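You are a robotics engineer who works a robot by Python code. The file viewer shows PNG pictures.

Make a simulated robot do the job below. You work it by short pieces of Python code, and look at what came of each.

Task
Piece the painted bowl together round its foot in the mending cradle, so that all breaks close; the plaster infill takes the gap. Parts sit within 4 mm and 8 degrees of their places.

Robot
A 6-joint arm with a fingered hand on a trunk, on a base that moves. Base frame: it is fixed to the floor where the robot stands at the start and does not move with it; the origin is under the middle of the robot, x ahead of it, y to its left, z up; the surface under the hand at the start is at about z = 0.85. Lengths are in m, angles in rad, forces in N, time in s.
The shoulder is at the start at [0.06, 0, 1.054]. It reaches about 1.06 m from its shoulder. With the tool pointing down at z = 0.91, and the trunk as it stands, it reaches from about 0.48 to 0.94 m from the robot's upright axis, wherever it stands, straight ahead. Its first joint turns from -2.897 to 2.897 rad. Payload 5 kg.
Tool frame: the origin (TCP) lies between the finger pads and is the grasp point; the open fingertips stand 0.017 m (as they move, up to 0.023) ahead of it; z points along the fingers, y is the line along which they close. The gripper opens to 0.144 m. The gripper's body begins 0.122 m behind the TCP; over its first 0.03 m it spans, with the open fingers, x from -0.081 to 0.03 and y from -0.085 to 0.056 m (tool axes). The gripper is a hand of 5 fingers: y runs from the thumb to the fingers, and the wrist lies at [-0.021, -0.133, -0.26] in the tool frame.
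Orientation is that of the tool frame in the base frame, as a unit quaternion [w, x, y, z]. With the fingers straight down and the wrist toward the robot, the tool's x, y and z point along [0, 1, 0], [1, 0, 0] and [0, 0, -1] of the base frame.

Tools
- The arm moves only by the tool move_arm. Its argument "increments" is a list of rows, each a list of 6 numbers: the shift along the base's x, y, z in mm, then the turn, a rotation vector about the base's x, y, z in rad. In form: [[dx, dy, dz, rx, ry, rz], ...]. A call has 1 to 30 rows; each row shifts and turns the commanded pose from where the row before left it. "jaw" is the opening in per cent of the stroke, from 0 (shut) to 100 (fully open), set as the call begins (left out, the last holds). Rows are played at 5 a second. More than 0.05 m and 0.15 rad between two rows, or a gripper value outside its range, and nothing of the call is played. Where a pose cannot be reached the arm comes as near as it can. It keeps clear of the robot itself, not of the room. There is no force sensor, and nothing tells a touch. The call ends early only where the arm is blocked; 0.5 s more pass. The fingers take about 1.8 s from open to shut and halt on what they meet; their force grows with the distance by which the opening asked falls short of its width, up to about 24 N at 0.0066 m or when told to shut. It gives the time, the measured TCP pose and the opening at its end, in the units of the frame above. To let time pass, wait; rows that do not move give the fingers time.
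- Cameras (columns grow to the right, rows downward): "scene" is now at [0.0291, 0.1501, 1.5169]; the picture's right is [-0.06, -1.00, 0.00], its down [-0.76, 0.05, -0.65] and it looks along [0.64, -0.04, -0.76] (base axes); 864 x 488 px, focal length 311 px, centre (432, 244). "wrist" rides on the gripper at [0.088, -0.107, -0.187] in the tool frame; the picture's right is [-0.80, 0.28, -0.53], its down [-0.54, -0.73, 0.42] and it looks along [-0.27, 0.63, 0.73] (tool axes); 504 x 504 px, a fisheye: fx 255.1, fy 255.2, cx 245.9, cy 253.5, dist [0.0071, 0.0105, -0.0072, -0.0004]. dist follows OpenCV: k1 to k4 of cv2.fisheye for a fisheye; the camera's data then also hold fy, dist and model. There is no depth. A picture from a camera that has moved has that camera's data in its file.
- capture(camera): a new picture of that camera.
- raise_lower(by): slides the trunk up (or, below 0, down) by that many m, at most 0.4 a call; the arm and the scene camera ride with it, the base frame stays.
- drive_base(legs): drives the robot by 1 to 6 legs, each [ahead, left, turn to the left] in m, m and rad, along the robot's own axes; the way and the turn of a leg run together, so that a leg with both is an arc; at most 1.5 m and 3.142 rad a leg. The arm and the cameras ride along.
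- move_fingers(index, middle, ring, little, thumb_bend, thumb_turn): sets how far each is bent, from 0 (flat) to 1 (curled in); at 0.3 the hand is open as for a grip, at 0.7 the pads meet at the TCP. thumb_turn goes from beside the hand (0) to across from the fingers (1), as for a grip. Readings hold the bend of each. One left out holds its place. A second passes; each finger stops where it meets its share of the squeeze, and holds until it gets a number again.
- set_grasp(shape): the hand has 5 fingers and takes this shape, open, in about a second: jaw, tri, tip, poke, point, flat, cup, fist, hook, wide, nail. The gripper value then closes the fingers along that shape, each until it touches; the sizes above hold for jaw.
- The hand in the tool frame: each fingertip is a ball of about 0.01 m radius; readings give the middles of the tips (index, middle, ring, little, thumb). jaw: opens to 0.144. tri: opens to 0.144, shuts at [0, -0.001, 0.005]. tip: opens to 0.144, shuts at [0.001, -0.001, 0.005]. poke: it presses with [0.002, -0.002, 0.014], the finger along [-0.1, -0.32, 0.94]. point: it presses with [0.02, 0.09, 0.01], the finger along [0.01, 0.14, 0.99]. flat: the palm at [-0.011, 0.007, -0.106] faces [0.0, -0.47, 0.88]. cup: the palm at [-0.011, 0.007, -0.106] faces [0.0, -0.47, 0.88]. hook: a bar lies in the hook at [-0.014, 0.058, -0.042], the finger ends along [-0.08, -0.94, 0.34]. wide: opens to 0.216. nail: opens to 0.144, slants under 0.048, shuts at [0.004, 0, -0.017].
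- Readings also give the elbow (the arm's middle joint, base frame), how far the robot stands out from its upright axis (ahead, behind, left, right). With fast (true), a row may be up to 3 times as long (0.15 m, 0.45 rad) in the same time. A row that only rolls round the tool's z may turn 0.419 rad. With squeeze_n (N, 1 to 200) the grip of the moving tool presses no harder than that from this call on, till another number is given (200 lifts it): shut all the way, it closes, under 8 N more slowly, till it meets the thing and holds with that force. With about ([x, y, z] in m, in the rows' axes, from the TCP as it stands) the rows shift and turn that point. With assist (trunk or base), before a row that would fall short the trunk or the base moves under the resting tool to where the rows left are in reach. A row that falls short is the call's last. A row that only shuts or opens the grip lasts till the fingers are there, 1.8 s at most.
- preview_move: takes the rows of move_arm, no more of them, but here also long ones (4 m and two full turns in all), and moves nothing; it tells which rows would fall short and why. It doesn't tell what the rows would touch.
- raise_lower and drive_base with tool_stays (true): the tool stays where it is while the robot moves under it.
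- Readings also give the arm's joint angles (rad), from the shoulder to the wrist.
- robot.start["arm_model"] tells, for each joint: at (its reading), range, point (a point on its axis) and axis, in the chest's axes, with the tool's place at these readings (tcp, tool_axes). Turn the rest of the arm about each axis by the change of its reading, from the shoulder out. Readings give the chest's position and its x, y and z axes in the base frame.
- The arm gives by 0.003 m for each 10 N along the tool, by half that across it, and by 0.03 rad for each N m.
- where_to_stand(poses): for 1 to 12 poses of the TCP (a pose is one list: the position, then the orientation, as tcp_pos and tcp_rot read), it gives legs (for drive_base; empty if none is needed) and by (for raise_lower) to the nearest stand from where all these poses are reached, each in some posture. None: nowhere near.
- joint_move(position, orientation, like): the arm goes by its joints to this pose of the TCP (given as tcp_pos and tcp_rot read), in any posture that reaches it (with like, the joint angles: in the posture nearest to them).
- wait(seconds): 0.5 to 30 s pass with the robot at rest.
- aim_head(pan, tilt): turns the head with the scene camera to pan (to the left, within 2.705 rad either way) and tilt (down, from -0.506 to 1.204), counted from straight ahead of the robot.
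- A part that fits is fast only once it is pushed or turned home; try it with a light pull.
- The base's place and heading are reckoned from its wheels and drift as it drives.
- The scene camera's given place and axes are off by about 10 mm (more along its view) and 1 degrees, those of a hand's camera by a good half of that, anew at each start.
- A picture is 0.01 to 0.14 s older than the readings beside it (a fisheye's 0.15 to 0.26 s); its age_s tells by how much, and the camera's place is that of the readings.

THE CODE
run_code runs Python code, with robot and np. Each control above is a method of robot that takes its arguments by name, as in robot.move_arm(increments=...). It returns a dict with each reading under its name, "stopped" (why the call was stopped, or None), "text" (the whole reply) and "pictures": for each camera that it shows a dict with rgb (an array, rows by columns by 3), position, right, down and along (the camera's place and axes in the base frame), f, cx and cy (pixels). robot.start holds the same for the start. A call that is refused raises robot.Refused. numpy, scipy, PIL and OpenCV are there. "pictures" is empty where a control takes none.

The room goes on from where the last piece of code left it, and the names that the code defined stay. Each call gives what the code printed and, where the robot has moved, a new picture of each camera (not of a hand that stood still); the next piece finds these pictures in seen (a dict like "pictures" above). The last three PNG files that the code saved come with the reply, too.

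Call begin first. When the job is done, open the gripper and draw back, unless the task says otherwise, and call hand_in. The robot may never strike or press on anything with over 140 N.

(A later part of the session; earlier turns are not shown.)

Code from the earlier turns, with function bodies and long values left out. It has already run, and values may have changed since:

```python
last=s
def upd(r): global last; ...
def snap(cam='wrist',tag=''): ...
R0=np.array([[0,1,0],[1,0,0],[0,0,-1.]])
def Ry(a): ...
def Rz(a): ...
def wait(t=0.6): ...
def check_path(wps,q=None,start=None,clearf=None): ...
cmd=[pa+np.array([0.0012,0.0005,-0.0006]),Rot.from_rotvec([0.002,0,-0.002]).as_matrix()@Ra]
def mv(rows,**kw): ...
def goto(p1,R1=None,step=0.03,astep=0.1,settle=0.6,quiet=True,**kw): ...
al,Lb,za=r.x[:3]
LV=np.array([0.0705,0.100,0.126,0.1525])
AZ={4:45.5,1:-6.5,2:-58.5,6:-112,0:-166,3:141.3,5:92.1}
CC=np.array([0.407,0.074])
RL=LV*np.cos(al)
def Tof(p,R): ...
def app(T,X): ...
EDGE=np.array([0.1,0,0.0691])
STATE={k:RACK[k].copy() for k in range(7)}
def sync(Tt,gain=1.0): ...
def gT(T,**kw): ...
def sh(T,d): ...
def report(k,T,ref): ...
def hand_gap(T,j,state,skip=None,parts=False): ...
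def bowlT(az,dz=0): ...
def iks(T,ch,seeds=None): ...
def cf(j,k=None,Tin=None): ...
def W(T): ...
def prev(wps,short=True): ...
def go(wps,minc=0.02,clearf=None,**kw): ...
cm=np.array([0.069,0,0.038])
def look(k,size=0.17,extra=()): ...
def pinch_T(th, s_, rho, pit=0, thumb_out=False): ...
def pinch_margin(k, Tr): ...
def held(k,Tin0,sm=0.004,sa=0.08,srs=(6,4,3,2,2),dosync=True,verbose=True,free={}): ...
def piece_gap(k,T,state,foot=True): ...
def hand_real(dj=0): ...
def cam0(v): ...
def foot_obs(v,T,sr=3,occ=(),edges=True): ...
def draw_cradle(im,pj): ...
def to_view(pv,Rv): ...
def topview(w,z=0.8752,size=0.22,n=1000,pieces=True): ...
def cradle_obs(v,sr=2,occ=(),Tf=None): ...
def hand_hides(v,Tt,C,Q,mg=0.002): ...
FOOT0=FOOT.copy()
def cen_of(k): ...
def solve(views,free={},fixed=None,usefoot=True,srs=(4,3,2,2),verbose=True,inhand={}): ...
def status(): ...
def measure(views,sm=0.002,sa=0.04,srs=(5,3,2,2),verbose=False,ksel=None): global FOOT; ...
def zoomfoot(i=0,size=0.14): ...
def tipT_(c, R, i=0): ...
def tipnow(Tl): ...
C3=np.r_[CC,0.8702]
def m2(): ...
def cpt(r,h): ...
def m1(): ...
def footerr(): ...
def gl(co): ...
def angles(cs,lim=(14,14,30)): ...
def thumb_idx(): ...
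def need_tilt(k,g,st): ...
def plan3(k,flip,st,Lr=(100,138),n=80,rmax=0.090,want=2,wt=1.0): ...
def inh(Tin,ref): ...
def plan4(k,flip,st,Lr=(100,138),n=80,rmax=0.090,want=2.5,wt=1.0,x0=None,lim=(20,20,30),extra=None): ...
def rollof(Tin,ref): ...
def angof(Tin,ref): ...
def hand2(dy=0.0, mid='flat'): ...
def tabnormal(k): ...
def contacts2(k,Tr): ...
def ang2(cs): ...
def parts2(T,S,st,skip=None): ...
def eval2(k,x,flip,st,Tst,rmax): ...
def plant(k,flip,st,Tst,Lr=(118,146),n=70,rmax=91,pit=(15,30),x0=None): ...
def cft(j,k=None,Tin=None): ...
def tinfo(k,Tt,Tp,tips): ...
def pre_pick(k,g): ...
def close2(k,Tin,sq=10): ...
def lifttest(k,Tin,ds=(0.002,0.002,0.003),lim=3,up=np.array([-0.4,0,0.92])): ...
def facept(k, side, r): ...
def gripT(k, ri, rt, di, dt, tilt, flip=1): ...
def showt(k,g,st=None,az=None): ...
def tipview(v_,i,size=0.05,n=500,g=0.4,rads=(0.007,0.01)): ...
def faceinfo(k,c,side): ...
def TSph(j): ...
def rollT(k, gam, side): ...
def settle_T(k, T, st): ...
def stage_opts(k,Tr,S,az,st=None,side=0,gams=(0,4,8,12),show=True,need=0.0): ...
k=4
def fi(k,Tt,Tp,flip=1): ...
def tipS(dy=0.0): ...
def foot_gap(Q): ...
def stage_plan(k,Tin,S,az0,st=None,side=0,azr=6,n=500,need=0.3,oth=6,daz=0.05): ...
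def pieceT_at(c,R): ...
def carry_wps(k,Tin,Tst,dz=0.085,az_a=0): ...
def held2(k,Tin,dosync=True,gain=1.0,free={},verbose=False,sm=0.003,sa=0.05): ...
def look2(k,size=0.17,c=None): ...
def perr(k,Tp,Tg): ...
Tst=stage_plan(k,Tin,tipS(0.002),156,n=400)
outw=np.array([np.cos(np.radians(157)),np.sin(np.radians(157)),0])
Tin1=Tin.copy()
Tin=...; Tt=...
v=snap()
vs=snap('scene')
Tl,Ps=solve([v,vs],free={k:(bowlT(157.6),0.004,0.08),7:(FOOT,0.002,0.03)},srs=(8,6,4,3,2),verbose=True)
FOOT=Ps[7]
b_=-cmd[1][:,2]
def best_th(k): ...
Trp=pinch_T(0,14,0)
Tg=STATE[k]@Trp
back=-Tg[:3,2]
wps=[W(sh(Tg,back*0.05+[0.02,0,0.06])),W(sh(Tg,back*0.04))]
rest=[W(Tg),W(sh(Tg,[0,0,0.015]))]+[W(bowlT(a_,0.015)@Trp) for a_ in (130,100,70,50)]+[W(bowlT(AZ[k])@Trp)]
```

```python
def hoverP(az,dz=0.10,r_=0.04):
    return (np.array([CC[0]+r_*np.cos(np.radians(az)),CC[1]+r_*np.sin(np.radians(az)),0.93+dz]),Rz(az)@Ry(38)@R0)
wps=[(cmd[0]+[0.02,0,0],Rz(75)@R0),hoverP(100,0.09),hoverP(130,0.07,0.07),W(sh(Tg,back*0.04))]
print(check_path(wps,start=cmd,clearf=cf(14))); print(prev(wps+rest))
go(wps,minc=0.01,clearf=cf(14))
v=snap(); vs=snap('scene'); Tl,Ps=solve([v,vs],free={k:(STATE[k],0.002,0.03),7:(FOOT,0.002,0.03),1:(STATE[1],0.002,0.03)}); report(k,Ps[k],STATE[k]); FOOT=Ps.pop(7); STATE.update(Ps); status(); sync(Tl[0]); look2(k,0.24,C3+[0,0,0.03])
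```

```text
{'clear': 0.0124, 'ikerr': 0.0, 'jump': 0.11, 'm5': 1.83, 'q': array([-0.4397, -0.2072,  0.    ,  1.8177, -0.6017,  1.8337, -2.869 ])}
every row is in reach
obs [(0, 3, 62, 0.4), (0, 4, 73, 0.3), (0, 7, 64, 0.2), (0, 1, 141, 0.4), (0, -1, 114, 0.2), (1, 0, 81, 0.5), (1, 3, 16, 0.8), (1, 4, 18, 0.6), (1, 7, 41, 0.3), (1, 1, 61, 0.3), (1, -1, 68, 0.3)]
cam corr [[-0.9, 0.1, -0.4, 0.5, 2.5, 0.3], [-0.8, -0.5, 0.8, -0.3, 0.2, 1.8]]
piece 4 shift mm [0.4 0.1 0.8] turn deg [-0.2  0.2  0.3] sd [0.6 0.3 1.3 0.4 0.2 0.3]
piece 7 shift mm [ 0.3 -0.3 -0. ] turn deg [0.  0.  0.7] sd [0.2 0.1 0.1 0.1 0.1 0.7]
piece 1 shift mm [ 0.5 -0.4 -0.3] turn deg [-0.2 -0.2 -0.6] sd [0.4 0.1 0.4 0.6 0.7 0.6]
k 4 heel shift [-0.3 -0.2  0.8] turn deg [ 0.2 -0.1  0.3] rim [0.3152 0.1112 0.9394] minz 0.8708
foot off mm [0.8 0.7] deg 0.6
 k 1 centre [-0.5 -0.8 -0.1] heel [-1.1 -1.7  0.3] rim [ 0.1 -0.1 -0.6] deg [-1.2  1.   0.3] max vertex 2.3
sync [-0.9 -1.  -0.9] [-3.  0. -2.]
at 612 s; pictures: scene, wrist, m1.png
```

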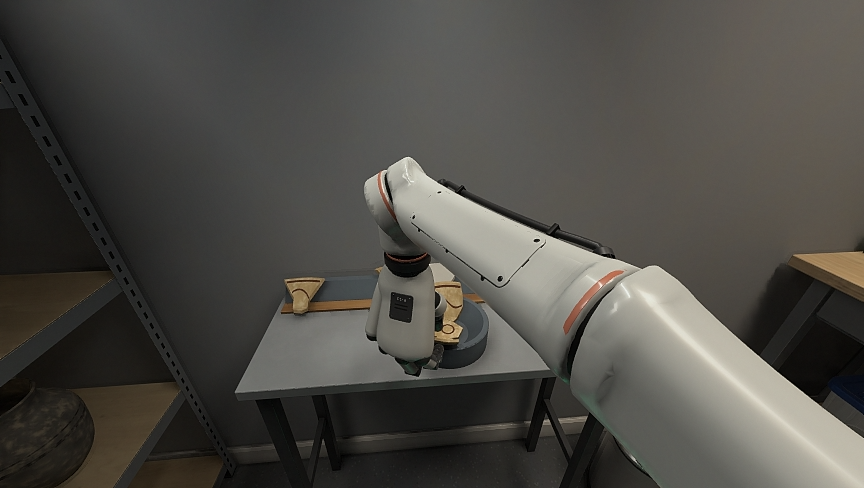

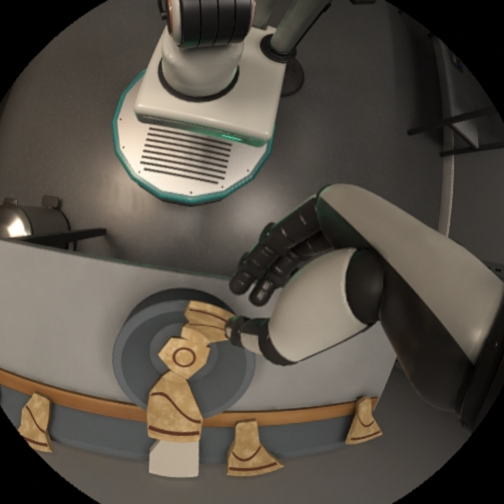

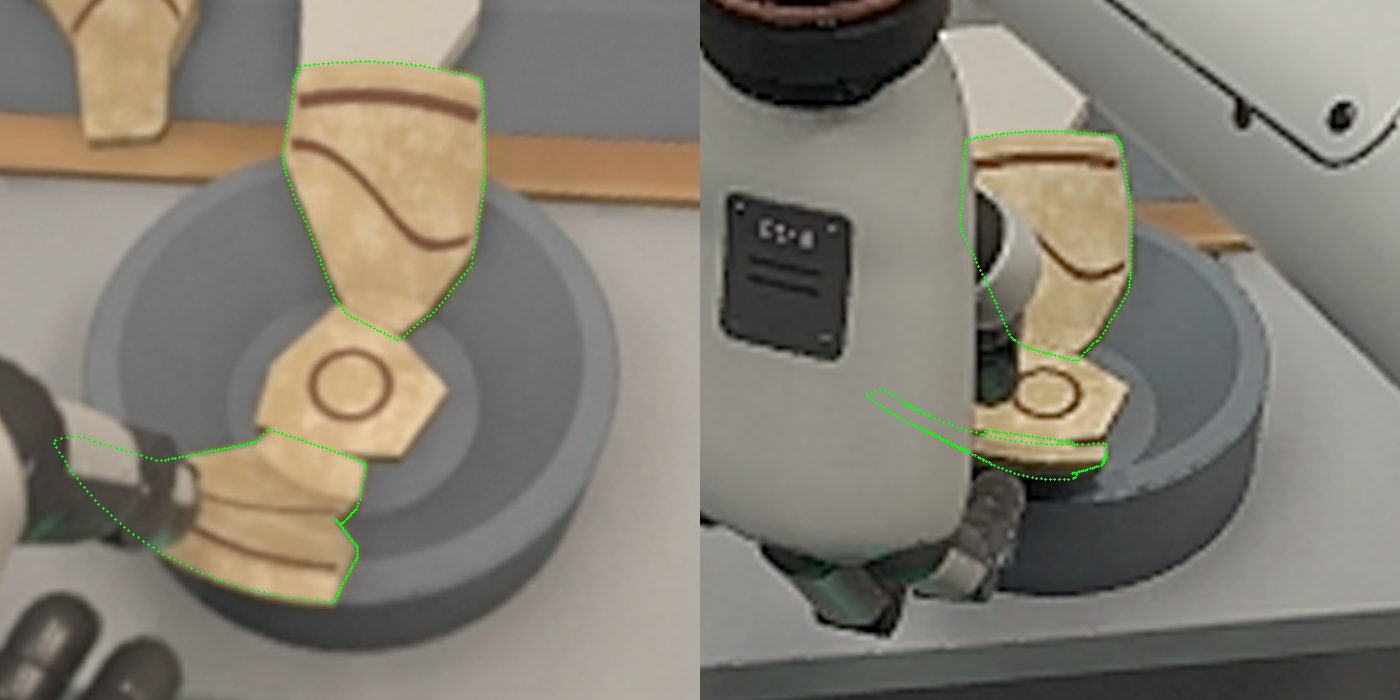

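```python
def pinfo(k,Tt,Tp):
    A_=np.linalg.inv(Tp)@Tt; o=[]
    for i in (0,1,4):
        c=app(A_,np.array(last['fingertips'][i])); r_=np.hypot(*c[:2]); h_=(c[2]-0.005)*np.cos(al)-(r_-RL[0])*np.sin(al); L_=LV[0]+(r_-RL[0])*np.cos(al)+(c[2]-0.005)*np.sin(al)
        o.append('%s gap %.1f s %.1f'%({0:'idx',1:'mid',4:'th'}[i],1000*(h_ if i==4 else -h_-0.005),1000*(LV[3]-L_)))
    print('   ',o)
def approach_pinch(k,Trp):
    Tg=STATE[k]@Trp; back=-Tg[:3,2]
    for d in (0.022,0.008,0.0):
        gT(sh(Tg,back*d),step=0.008); v=snap(); Tl,Ps=solve([v],free={k:(STATE[k],0.0006,0.008)},verbose=False); Tt=sh(Tl[0],app(STATE[k],EDGE)-app(Ps[k],EDGE)); sync(Tt)
    for it in range(3):
        gT(Tg,step=0.003); v=snap(); Tl,Ps=solve([v],free={k:(STATE[k],0.0006,0.008)},verbose=False); Tt=sh(Tl[0],app(STATE[k],EDGE)-app(Ps[k],EDGE)); e=Tg[:3,:3].T@(Tt[:3,3]-Tg[:3,3])*1000; print('off (tool axes)',e.round(1)); sync(Tt,0.8)
        if abs(e[1])<0.6 and np.abs(e).max()<1.5: break
    pinfo(k,Tl[0],Ps[k]); return np.linalg.inv(Tl[0])@Ps[k]
Trp=pinch_T(0,14,0); Trp=sh(Trp,Trp[:3,1]*0.001)
Tin=approach_pinch(k,Trp); look(k,0.15)
```

```text
sync [ 0.4 -0.3  1. ] [-1.  1.  3.]
sync [ 1.3 -0.9  0.1] [-2.  1.  3.]
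sync [-1.7  0.5 -0.5] [ 6.  1. -6.]
off (tool axes) [ 0.4 -0.4 -0.4]
sync [-0.1 -0.4  0.6] [-3.  2.  3.]
    ['idx gap 16.8 s 11.2', 'mid gap 18.7 s 10.0', 'th gap 18.2 s 9.1']
at 618 s; pictures: scene, wrist, m1.png
```

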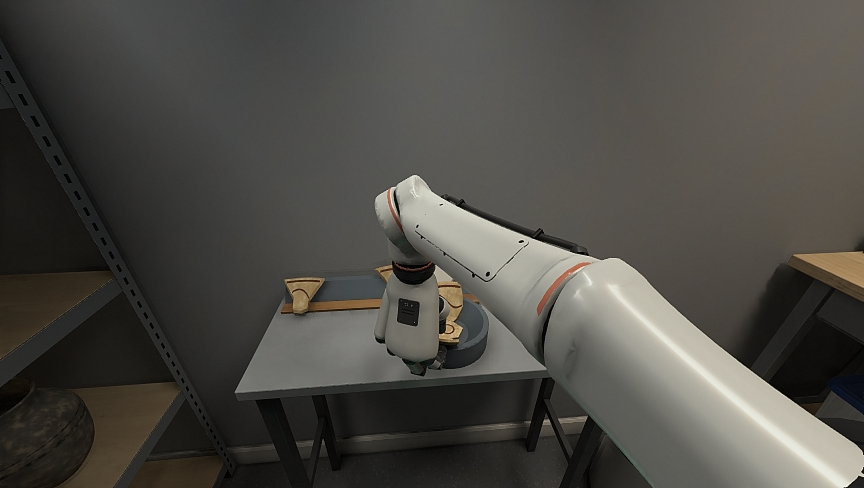

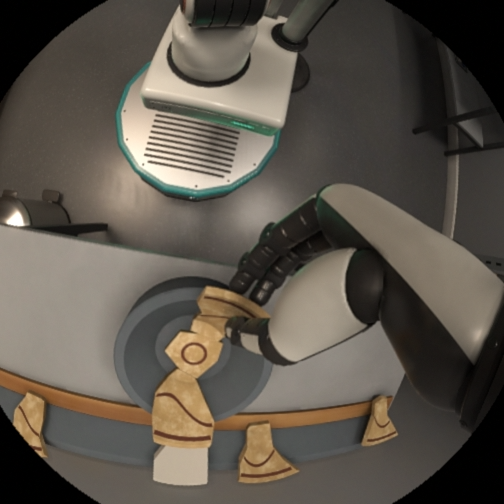

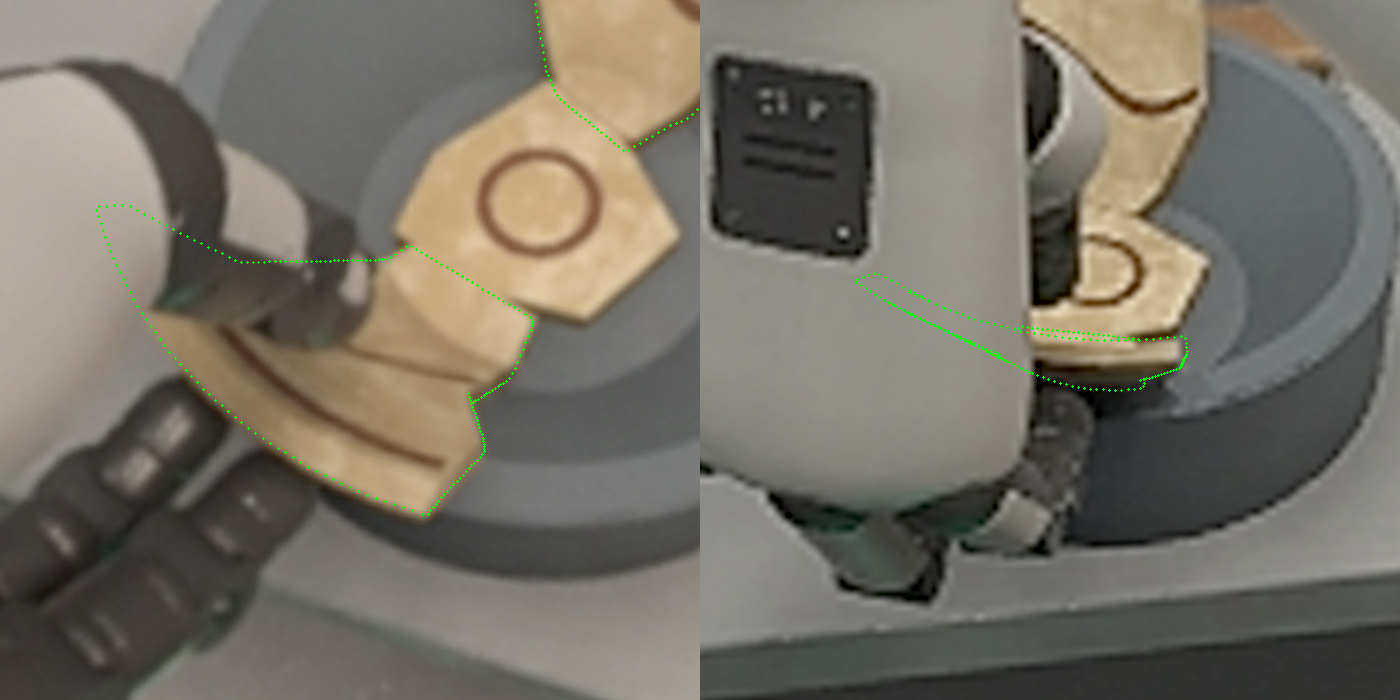

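```python
goto(cmd[0]+cmd[1][:,2]*0.002,step=0.002); Tt,Tin=held(k,Tin,dosync=False,verbose=False); Tinp=Tin.copy()
mv([[0]*6],jaw=0,squeeze_n=4); wait(1.5); Tt,Tin=held(k,Tin,dosync=False,verbose=False); inh(Tin,Tinp); pinfo(k,Tt,Tt@Tin); report(k,Tt@Tin,STATE[k]); print(last['gripper_width'])
mv([[0]*6]*2,squeeze_n=9); wait(1.0); Tt,Tin=held(k,Tin,dosync=False,verbose=False); inh(Tin,Tinp); pinfo(k,Tt,Tt@Tin); report(k,Tt@Tin,STATE[k]); print(last['gripper_width'])
Tin0=Tin.copy()
for d in (0.002,0.003):
    goto(cmd[0]+[0,0,d]+outw*d*0.4,step=0.002); Tt,Tin=held(k,Tin,dosync=False,verbose=False,free={7:(FOOT,0.002,0.03)}); inh(Tin,Tin0); report(k,Tt@Tin,STATE[k]); print((solve.Tw[0][7][:2,3]-FOOT0[:2,3])*1000)
    if angof(Tin,Tin0)>4: break
look(k,0.15)
```

```text
in-hand change: centre [-1.5  0.1  1.2] deg [-0.5 -1.1  0.1] [[0.013, 0.0124, 0.0055], [-0.0124, 0.012, 0.0055], [0.0, -0.0136, 0.0045]]
    ['idx gap 11.4 s 10.3', 'mid gap 11.0 s 10.9', 'th gap 10.2 s 9.5']
k 4 heel shift [-0.4 -1.1 -2.3] turn deg [-1.  -1.5  0.6] rim [0.317  0.1097 0.9385] minz 0.8681
0.0024
  in-hand change: centre [-1.3 -0.1  1.4] deg [-0.7 -1.2  0. ] [[0.012, 0.0119, 0.0062], [-0.0128, 0.0125, 0.0053], [0.0, -0.0121, 0.0045]]
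    ['idx gap 10.8 s 11.4', 'mid gap 11.7 s 11.1', 'th gap 8.6 s 9.8']
k 4 heel shift [-0.3 -1.2 -2.3] turn deg [-1.1 -1.6  0.5] rim [0.317  0.1097 0.9386] minz 0.868
0.0028
  in-hand change: centre [0.5 0.  1.8] deg [-0.6 -0.3  0.5] [[0.012, 0.0119, 0.0062], [-0.0128, 0.0125, 0.0053], [0.0, -0.0121, 0.0045]]
k 4 heel shift [ 0.6 -2.   1.1] turn deg [-1.8 -1.9  1.1] rim [0.3163 0.1095 0.9422] minz 0.8711
[0.8496 0.4818]
  in-hand change: centre [0.6 0.2 2.5] deg [-0.6 -0.4  0.5] [[0.012, 0.0119, 0.0062], [-0.0128, 0.0125, 0.0053], [0.0, -0.0121, 0.0045]]
k 4 heel shift [ 2.6 -2.7  5. ] turn deg [-1.8 -1.9  1.1] rim [0.3147 0.1109 0.9461] minz 0.8749
[0.8027 0.4979]
at 626 s; pictures: scene, wrist, m1.png
```

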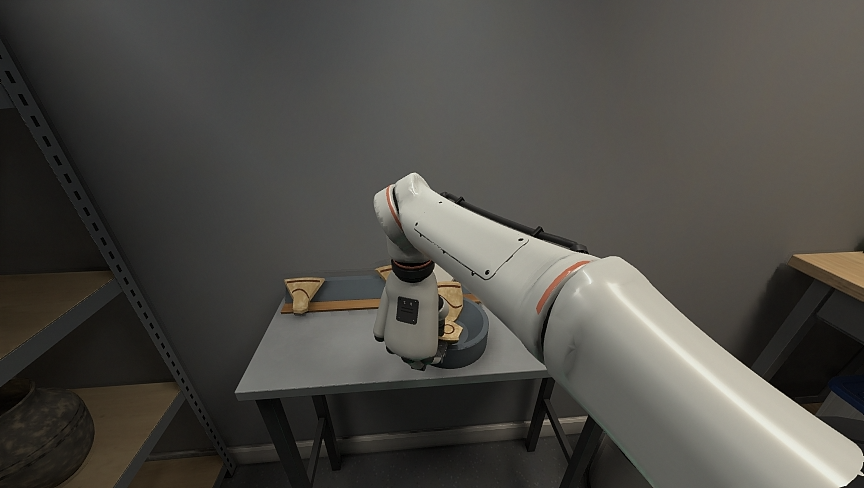

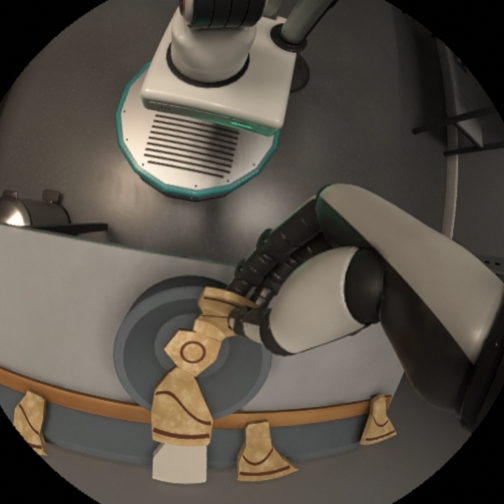

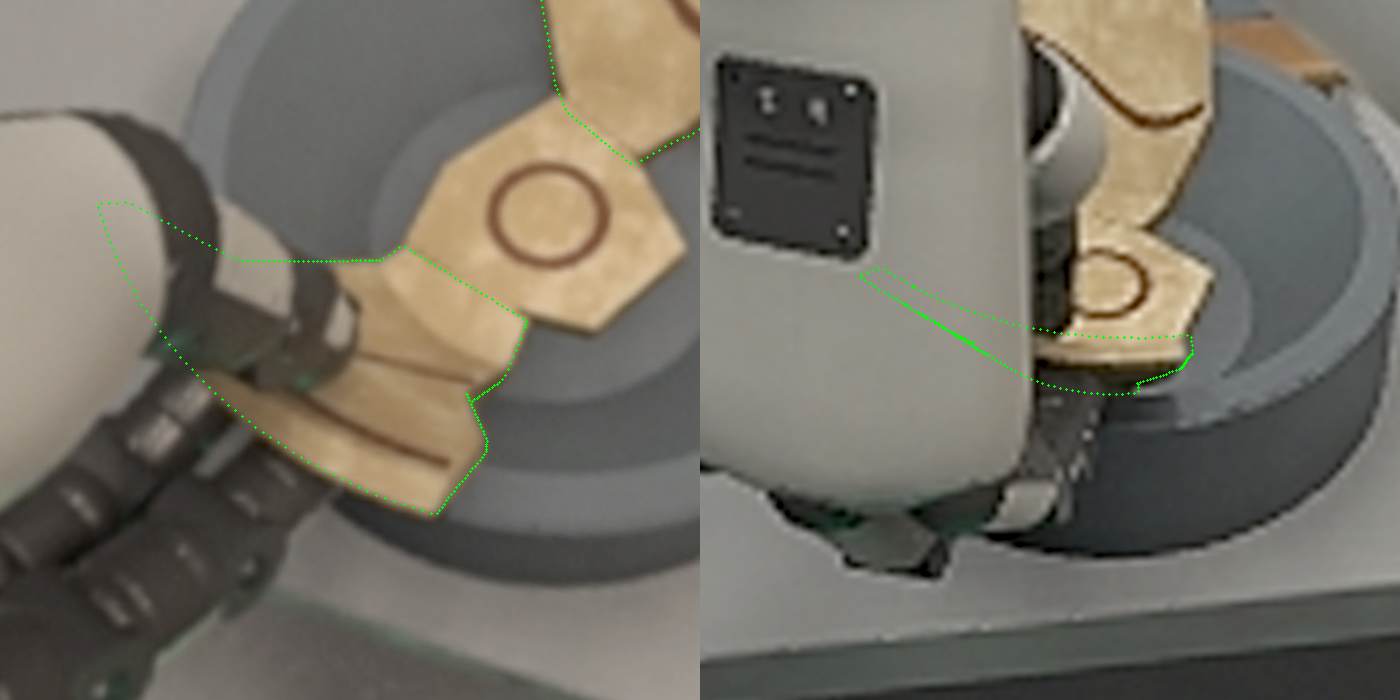

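```python
Tt,Tin=held(k,Tin,verbose=False); iT=np.linalg.inv(Tin); Tin0=Tin.copy()
wps=[W(bowlT(a_,0.016)@iT) for a_ in (156,135,110,90,70,50)]
c_=check_path(wps,start=cmd,clearf=cf(3,k,Tin)); print(c_)
go(wps,minc=0.001,clearf=cf(3,k,Tin),step=0.012,astep=0.07)
Tt,Tin=held2(k,Tin,verbose=True,free={7:(FOOT,0.001,0.02),1:(STATE[1],0.001,0.015)}); inh(Tin,Tin0); perr(k,Tt@Tin,bowlT(50,0.016)); look2(k,0.2,C3+[0.04,0.03,0.03])
```

```text
sync [0.8 0.4 0.1] [0. 0. 1.]
{'clear': 0.005, 'ikerr': 0.0, 'jump': 0.13, 'm5': 1.76, 'q': array([-0.2728,  0.6461,  0.    ,  0.7824, -0.7945,  2.2211, -1.3711])}
obs [(0, 0, 150, 0.6), (0, 4, 35, 0.3), (0, 7, 69, 0.2), (0, 1, 103, 0.5), (0, -1, 126, 0.2), (1, 0, 83, 0.5), (1, 2, 19, 0.9), (1, 3, 8, 0.7), (1, 4, 52, 0.6), (1, 7, 14, 0.2), (1, 1, 25, 0.7), (1, -1, 64, 0.2)]
cam corr [[-0.4, 1.2, -0.9, 1.8, -1.0, 4.2], [-0.4, -0.2, 0.4, -0.5, -0.1, 1.5]]
piece 4 shift mm [-0.1 -0.6 -1.7] turn deg [ 0.1  1.1 -0.4] sd [0.3 0.2 0.5 0.3 0.6 0.4]
piece 7 shift mm [0.1 0.  0. ] turn deg [-0.  -0.   0.4] sd [0.2 0.2 0.1 0.1 0.1 0.6]
piece 1 shift mm [0.2 0.1 0.1] turn deg [-0.2 -0.3  0. ] sd [0.2 0.3 0.4 0.4 0.3 0.3]
sync [ 0.2 -0.4  0.9] [-4.  2.  3.]
  in-hand change: centre [-0.4 -0.2 -2.4] deg [ 2.4 -0.2  0.7] [[0.0123, 0.0105, 0.0065], [-0.0119, 0.0118, 0.0047], [0.0006, -0.0126, 0.0044]]
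   piece err: centre [ 0.1 -1.  -1.4] tab [-0.6 -0.4 -1.4] deg [1.5 1.8 0.9] {'cradle': 8.5, 'foot': 8.9, 1: 4.8}
at 635 s; pictures: scene, wrist, m1.png
```

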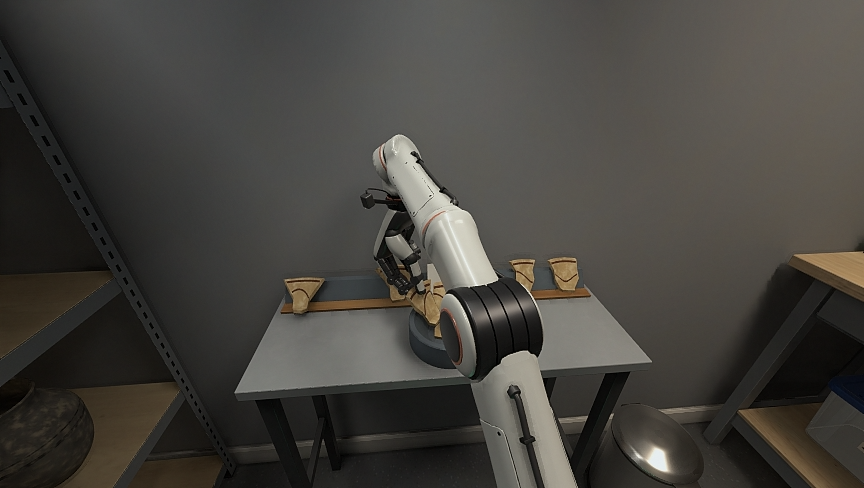

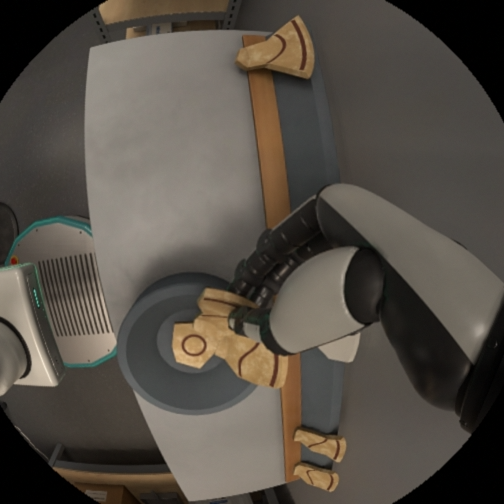

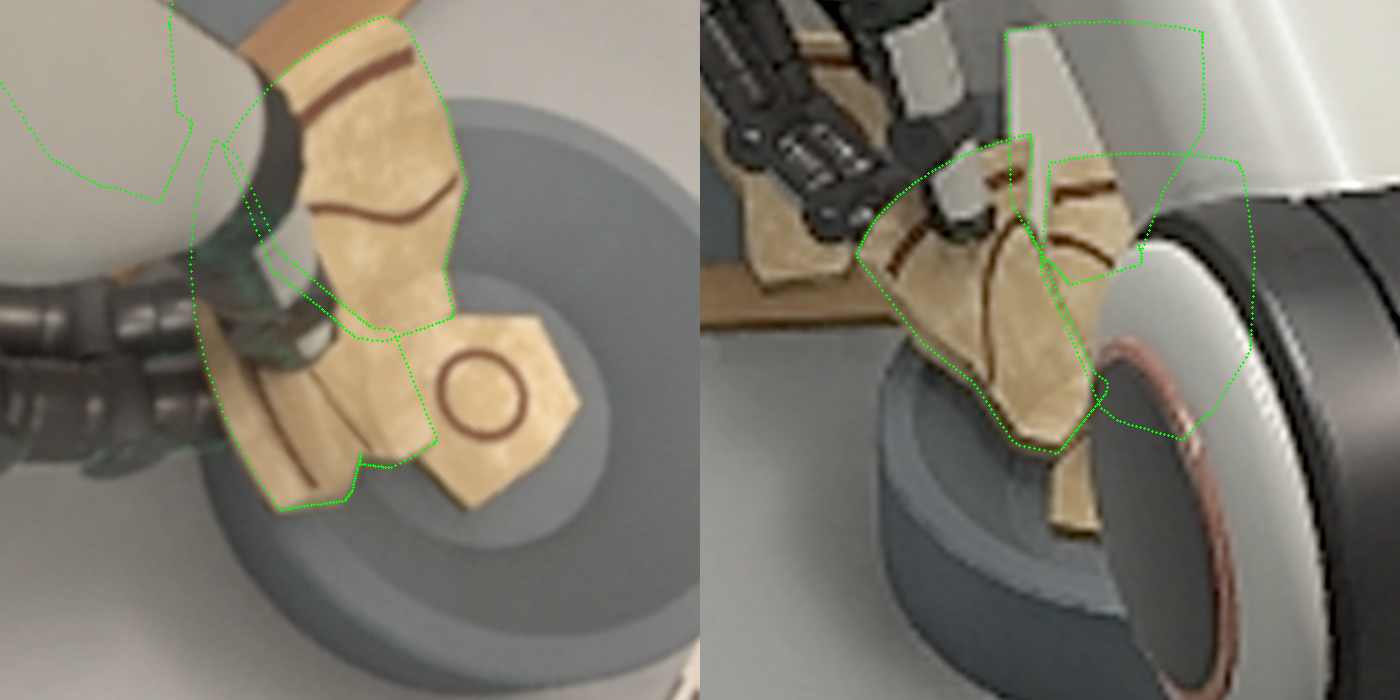

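```python
def rad(az): return np.array([np.cos(np.radians(az)),np.sin(np.radians(az)),0])
print(hand_gap(bowlT(45.5)@np.linalg.inv(Tin),14,STATE,k,True), piece_gap(k,bowlT(45.5),STATE), piece_gap(k,bowlT(45.0),STATE))
fr={7:(FOOT,0.001,0.02),1:(STATE[1],0.001,0.015)}
def step_to(k,Tg,Tin,gain=0.8,fr={},step=0.004):
    gT(Tg@np.linalg.inv(Tin),step=step,astep=0.04); Tt,Tn=held2(k,Tin,gain=gain,free=fr,sm=0.001,sa=0.015); perr(k,Tt@Tn,Tg); inh(Tn,Tin)
    for m,P in held2.Ps.items():
        if m==7: print('     foot',((P[:2,3]-FOOT0[:2,3])*1000).round(1),end='')
        elif m!=k: print('  k%d moved'%m,((app(P,cm)-app(STATE[m],cm))*1000).round(1),end='')
    print(); return Tt,Tn
Tt,Tin=step_to(k,sh(bowlT(47,0.009),rad(47)*0.001),Tin,fr=fr)
Tt,Tin=step_to(k,sh(bowlT(46.5,0.0045),rad(47)*0.001),Tin,fr=fr)
look2(k,0.18,C3+[0.04,0.03,0.03])
```

```text
{'cradle': 6.0, 1: 26.0} {'cradle': 0.0, 'foot': -0.8, 1: 0.4} {'cradle': 0.0, 'foot': -0.8, 1: -0.4}
sync [ 0.1 -0.6 -0.7] [-1. -2. -1.]
   piece err: centre [ 0.1 -0.7 -0.8] tab [-0.  -0.6 -0.8] deg [-0.   0.1 -0.2] {'cradle': 4.5, 'foot': 3.2, 1: 1.5}
  in-hand change: centre [-0.1 -0.  -0.1] deg [ 0.2  0.1 -0.2] [[0.0123, 0.0105, 0.0065], [-0.0119, 0.0118, 0.0047], [0.0006, -0.0126, 0.0044]]
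     foot [0.8 0.7]  k1 moved [0.2 0.2 0.1]
sync [-0.7  0.1 -0.7] [-2.  2. -4.]
   piece err: centre [-1.8 -0.9  0.7] tab [-3.4 -3.   3.7] deg [-3.5  2.3 -0.3] {'cradle': 3.5, 'foot': 2.8, 1: 1.2}
  in-hand change: centre [-1.4 -0.1  1.3] deg [-0.8  4.  -0.1] [[0.0123, 0.0105, 0.0065], [-0.0119, 0.0118, 0.0047], [0.0006, -0.0126, 0.0044]]
     foot [0.8 0.8]  k1 moved [0.1 0.3 0.2]
at 638 s; pictures: scene, wrist, m1.png
```

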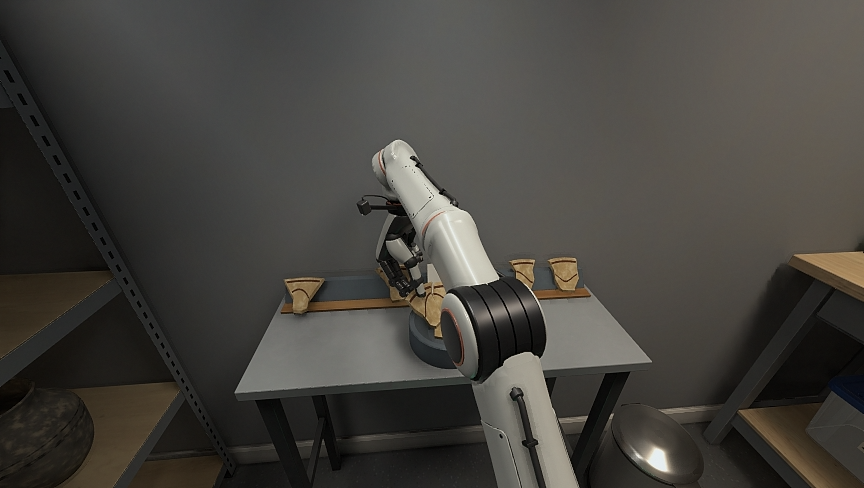

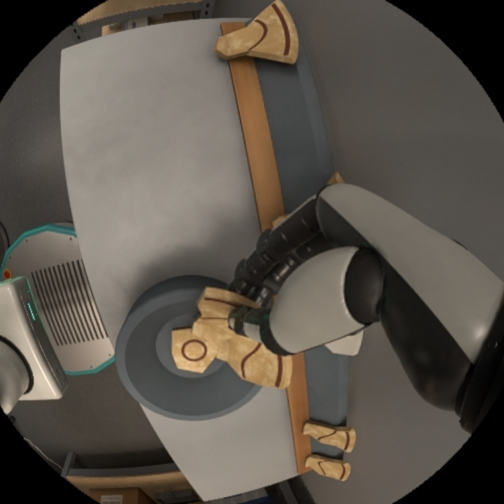

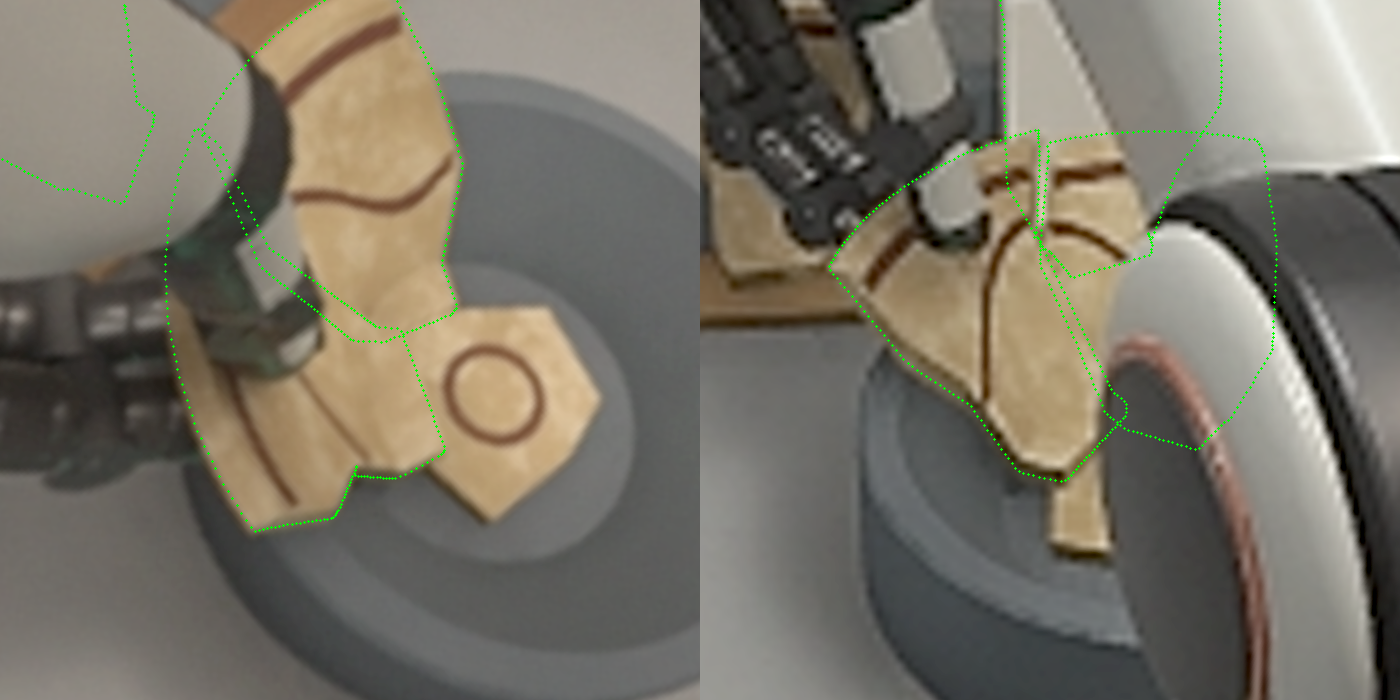

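```python
goto(cmd[0]+[0,0,0.005],step=0.003); Tt,Tn=held2(k,Tin,free=fr,sm=0.001,sa=0.04,verbose=True); inh(Tn,Tin); Tin=Tn; perr(k,Tt@Tin,sh(bowlT(46.5,0.0095),rad(47)*0.001)); pinfo(k,Tt,Tt@Tin)
look2(k,0.14,C3+[0.035,0.03,0.025])
```

```text
obs [(0, 0, 137, 0.6), (0, 2, 5, 1.2), (0, 4, 45, 0.4), (0, 7, 70, 0.2), (0, 1, 101, 0.4), (0, -1, 133, 0.2), (1, 0, 84, 0.5), (1, 2, 24, 0.9), (1, 3, 7, 0.7), (1, 4, 51, 0.4), (1, 7, 16, 0.2), (1, 1, 19, 0.4), (1, -1, 69, 0.3)]
cam corr [[-1.0, 1.1, -0.4, 1.9, -0.5, 5.8], [-0.2, -0.2, 0.3, -0.3, 0.1, 1.4]]
piece 4 shift mm [ 0.1 -0.1 -0.4] turn deg [-0.1  0.  -0.1] sd [0.2 0.2 0.4 0.2 0.5 0.3]
piece 7 shift mm [-0.1  0.1 -0. ] turn deg [-0.  -0.   0.3] sd [0.2 0.2 0.1 0.1 0.1 0.6]
piece 1 shift mm [ 0.2  0.2 -0. ] turn deg [-0.1 -0.4 -0. ] sd [0.2 0.4 0.4 0.4 0.3 0.3]
sync [ 0.9 -0.  -0.7] [ 1.  1. -1.]
  in-hand change: centre [ 0.7  0.1 -0.7] deg [ 0.  -2.1  0. ] [[0.0123, 0.0105, 0.0065], [-0.0119, 0.0118, 0.0047], [0.0006, -0.0126, 0.0044]]
   piece err: centre [-0.3 -0.4 -0.6] tab [-1.  -1.5  0.8] deg [-1.9  0.9 -0.3] {'cradle': 5.1, 'foot': 5.2, 1: 1.0}
    ['idx gap 10.6 s 13.1', 'mid gap 11.4 s 11.8', 'th gap 8.3 s 11.5']
at 639 s; pictures: scene, wrist, m1.png
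```

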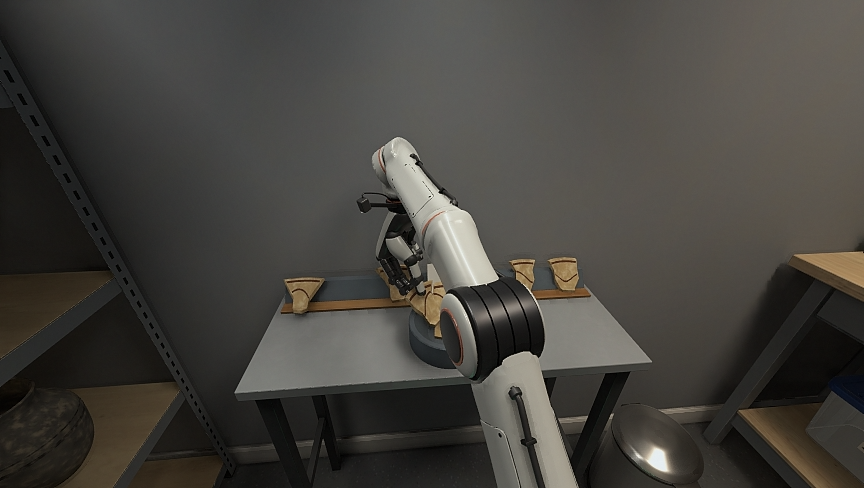

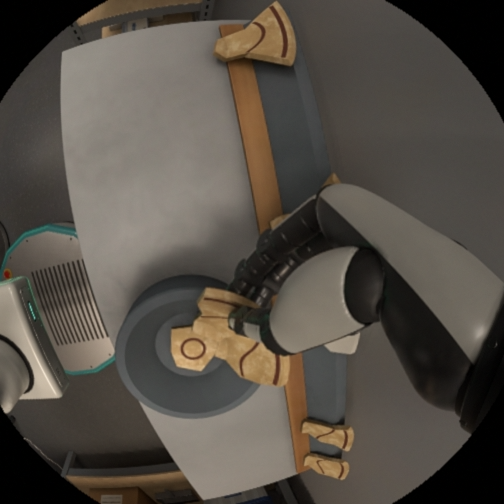

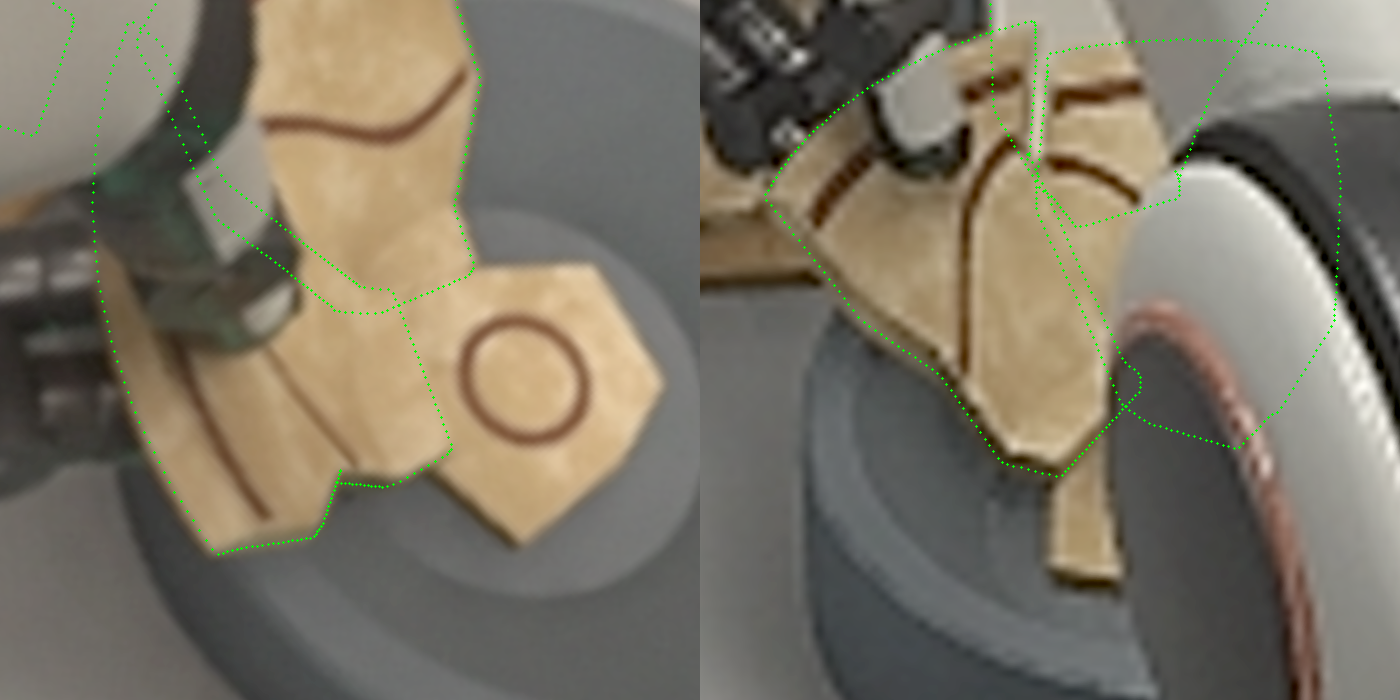

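```python
for dz in (0.009,0.0075,0.006,0.0045):
    Tp_=Tin.copy(); Tt,Tin=step_to(k,sh(bowlT(47.5,dz),rad(47)*0.0025),Tin,fr=fr,step=0.002)
    if angof(Tin,Tp_)>1.5: break
look2(k,0.14,C3+[0.035,0.03,0.025])
```

```text
sync [-0.6 -0.1  0.6] [ 4. -1.  5.]
   piece err: centre [-0.5  0.3 -0. ] tab [-0.2  1.3 -1. ] deg [ 1.2 -0.8 -0.4] {'cradle': 2.4, 'foot': 3.8, 1: 3.7}
  in-hand change: centre [ 0.3  0.3 -0.5] deg [ 0.1 -1.2 -0.7] [[0.0123, 0.0105, 0.0065], [-0.0119, 0.0118, 0.0047], [0.0006, -0.0126, 0.0044]]
     foot [0.8 0.7]  k1 moved [0.1 0.2 0. ]
sync [ 0.1 -1.2  0.5] [-1.  2.  1.]
   piece err: centre [ 0.1 -1.   0.5] tab [ 0.2 -1.   0.4] deg [0.1 0.1 0.3] {'cradle': 3.2, 'foot': 3.0, 1: 1.7}
  in-hand change: centre [ 0.1  0.1 -0. ] deg [ 0.1 -0.2  0.2] [[0.0123, 0.0105, 0.0065], [-0.0119, 0.0118, 0.0047], [0.0006, -0.0126, 0.0044]]
     foot [0.9 0.7]  k1 moved [0.1 0.2 0.1]
sync [0.2 1.2 0.1] [ 2.  3. -5.]
   piece err: centre [ 0.1  1.2 -0.3] tab [ 0.2  1.4 -0.5] deg [ 0.2 -0.2  0. ] {'cradle': 0.5, 'foot': 2.6, 1: 3.5}
  in-hand change: centre [-0.  -0.1 -0.4] deg [-0.2 -0.3  0.3] [[0.0123, 0.0105, 0.0065], [-0.0119, 0.0118, 0.0047], [0.0002, -0.0119, 0.0057]]
     foot [0.8 0.8]  k1 moved [0.2 0.2 0. ]
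sync [ 0.8 -0.   0.3] [ 3. -3.  0.]
   piece err: centre [ 1.1 -0.   0.2] tab [ 1.   0.3 -0. ] deg [ 0.4 -0.  -0. ] {'cradle': 0.1, 'foot': 2.1, 1: 2.1}
  in-hand change: centre [ 0.1 -0.2  0. ] deg [ 0.3 -0.  -0. ] [[0.0123, 0.0105, 0.0065], [-0.0119, 0.0118, 0.0047], [0.0002, -0.0119, 0.0057]]
     foot [0.9 0.8]  k1 moved [0.2 0.2 0. ]
at 644 s; pictures: scene, wrist, m1.png
```

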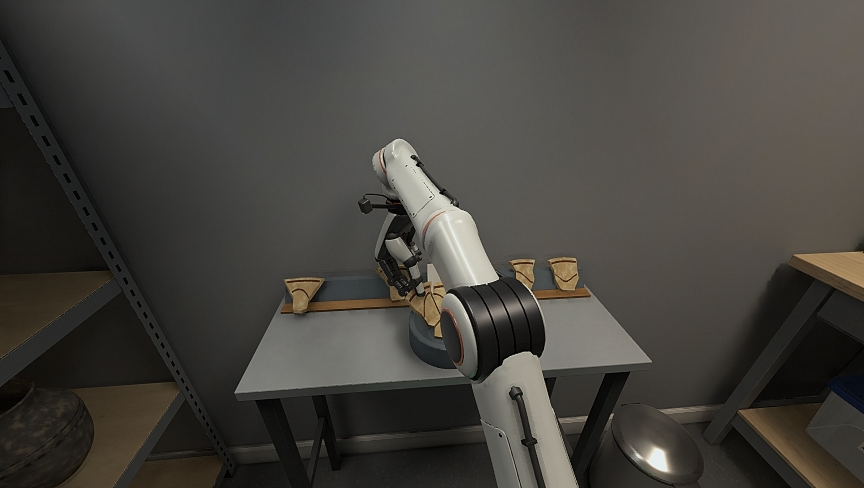

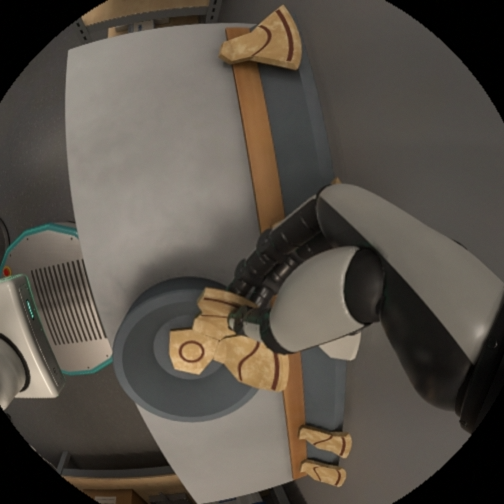

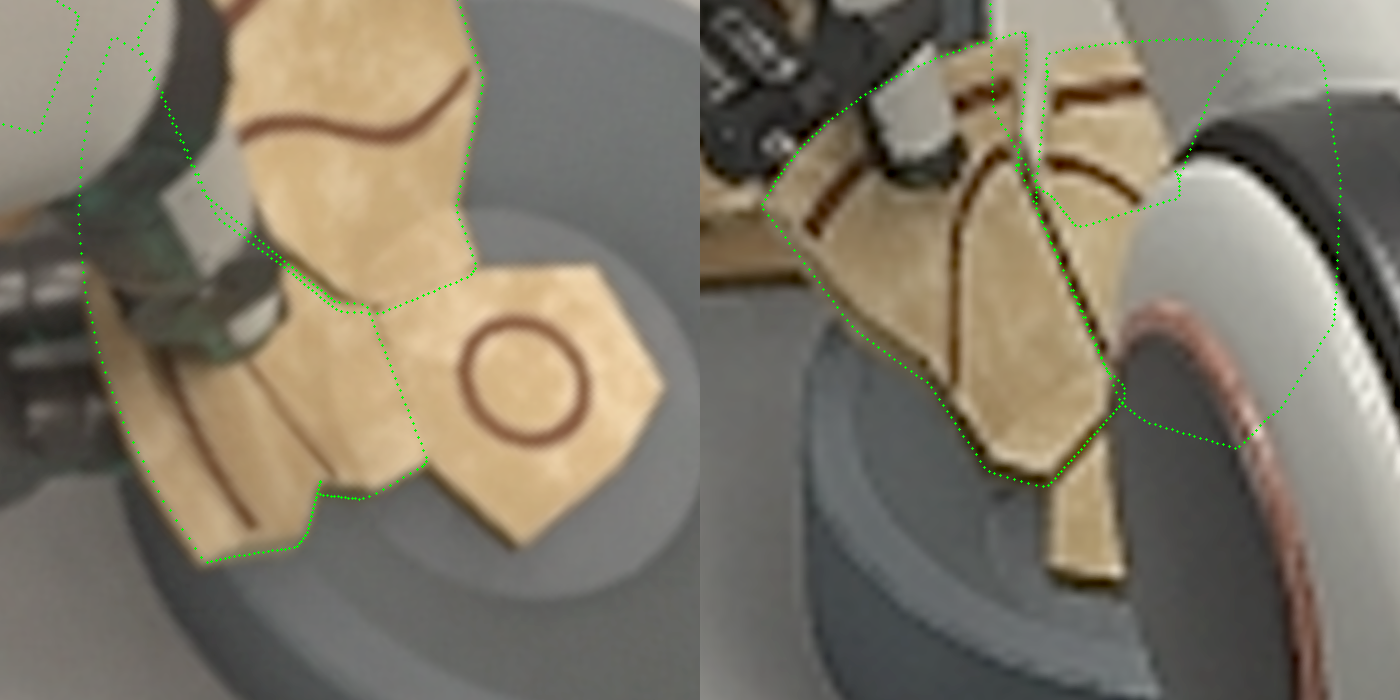

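```python
for az_,dz,ro in ((47.2,0.0028,0.0017),(46.8,0.0014,0.0009),(46.3,0.0005,0.0002),(45.7,0.0004,0.0)):
    Tp_=Tin.copy(); Tt,Tin=step_to(k,sh(bowlT(az_,dz),rad(47)*ro),Tin,fr=fr,step=0.002,gain=0.6)
    if angof(Tin,Tp_)>1.8: break
look2(k,0.14,C3+[0.035,0.03,0.025])
```

```text
sync [-0.4 -0.5 -1. ] [-3.  0.  5.]
   piece err: centre [-0.4 -0.5 -0.9] tab [-0.2 -0.7 -0.8] deg [-0.1  0.   0.3] {'cradle': 0.3, 'foot': -0.3, 1: 1.8}
  in-hand change: centre [0.1 0.1 0.1] deg [ 0.1 -0.1  0. ] [[0.0123, 0.0105, 0.0065], [-0.0119, 0.0118, 0.0047], [0.0002, -0.0119, 0.0057]]
     foot [0.2 0.2]  k1 moved [ 0.1  0.1 -0.1]
sync [ 0.4 -0.4  0.4] [-2.  2.  3.]
   piece err: centre [ 0.5 -0.6  0.4] tab [ 0.6 -0.7  0.5] deg [-0.1 -0.   0.2] {'cradle': 0.3, 'foot': -0.5, 1: 0.8}
  in-hand change: centre [ 0.  -0.1 -0.1] deg [-0.1 -0.1 -0. ] [[0.0123, 0.0105, 0.0065], [-0.0119, 0.0118, 0.0047], [0.0002, -0.0119, 0.0057]]
     foot [0.2 0.2]  k1 moved [0.1 0.3 0. ]
sync [-0.2 -0.3 -0. ] [-3.  1. -3.]
   piece err: centre [ 0.  -0.3  0.1] tab [ 0.3 -0.3 -0. ] deg [ 0.1 -0.2  0.2] {'cradle': 0.1, 'foot': -0.9, 1: 0.9}
  in-hand change: centre [ 0.2 -0.1  0.1] deg [-0.  -0.4  0.4] [[0.0123, 0.0105, 0.0065], [-0.0119, 0.0118, 0.0047], [0.0002, -0.0119, 0.0057]]
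     foot [-0.2 -0.2]  k1 moved [0.  0.3 0.1]
sync [0.6 0.6 0.7] [ 1. -3. -0.]
   piece err: centre [0.3 0.3 0.8] tab [ 0.1 -0.4  1.5] deg [-0.8  0.5  0.2] {'cradle': 0.4, 'foot': -1.1, 1: 0.5}
  in-hand change: centre [-0.5  0.   0.2] deg [-0.1  1.1  0.2] [[0.0123, 0.0105, 0.0065], [-0.0119, 0.0118, 0.0047], [0.0007, -0.0121, 0.0034]]
     foot [-0.3 -0.3]  k1 moved [-0.   0.3  0.2]
at 649 s; pictures: scene, wrist, m1.png
```

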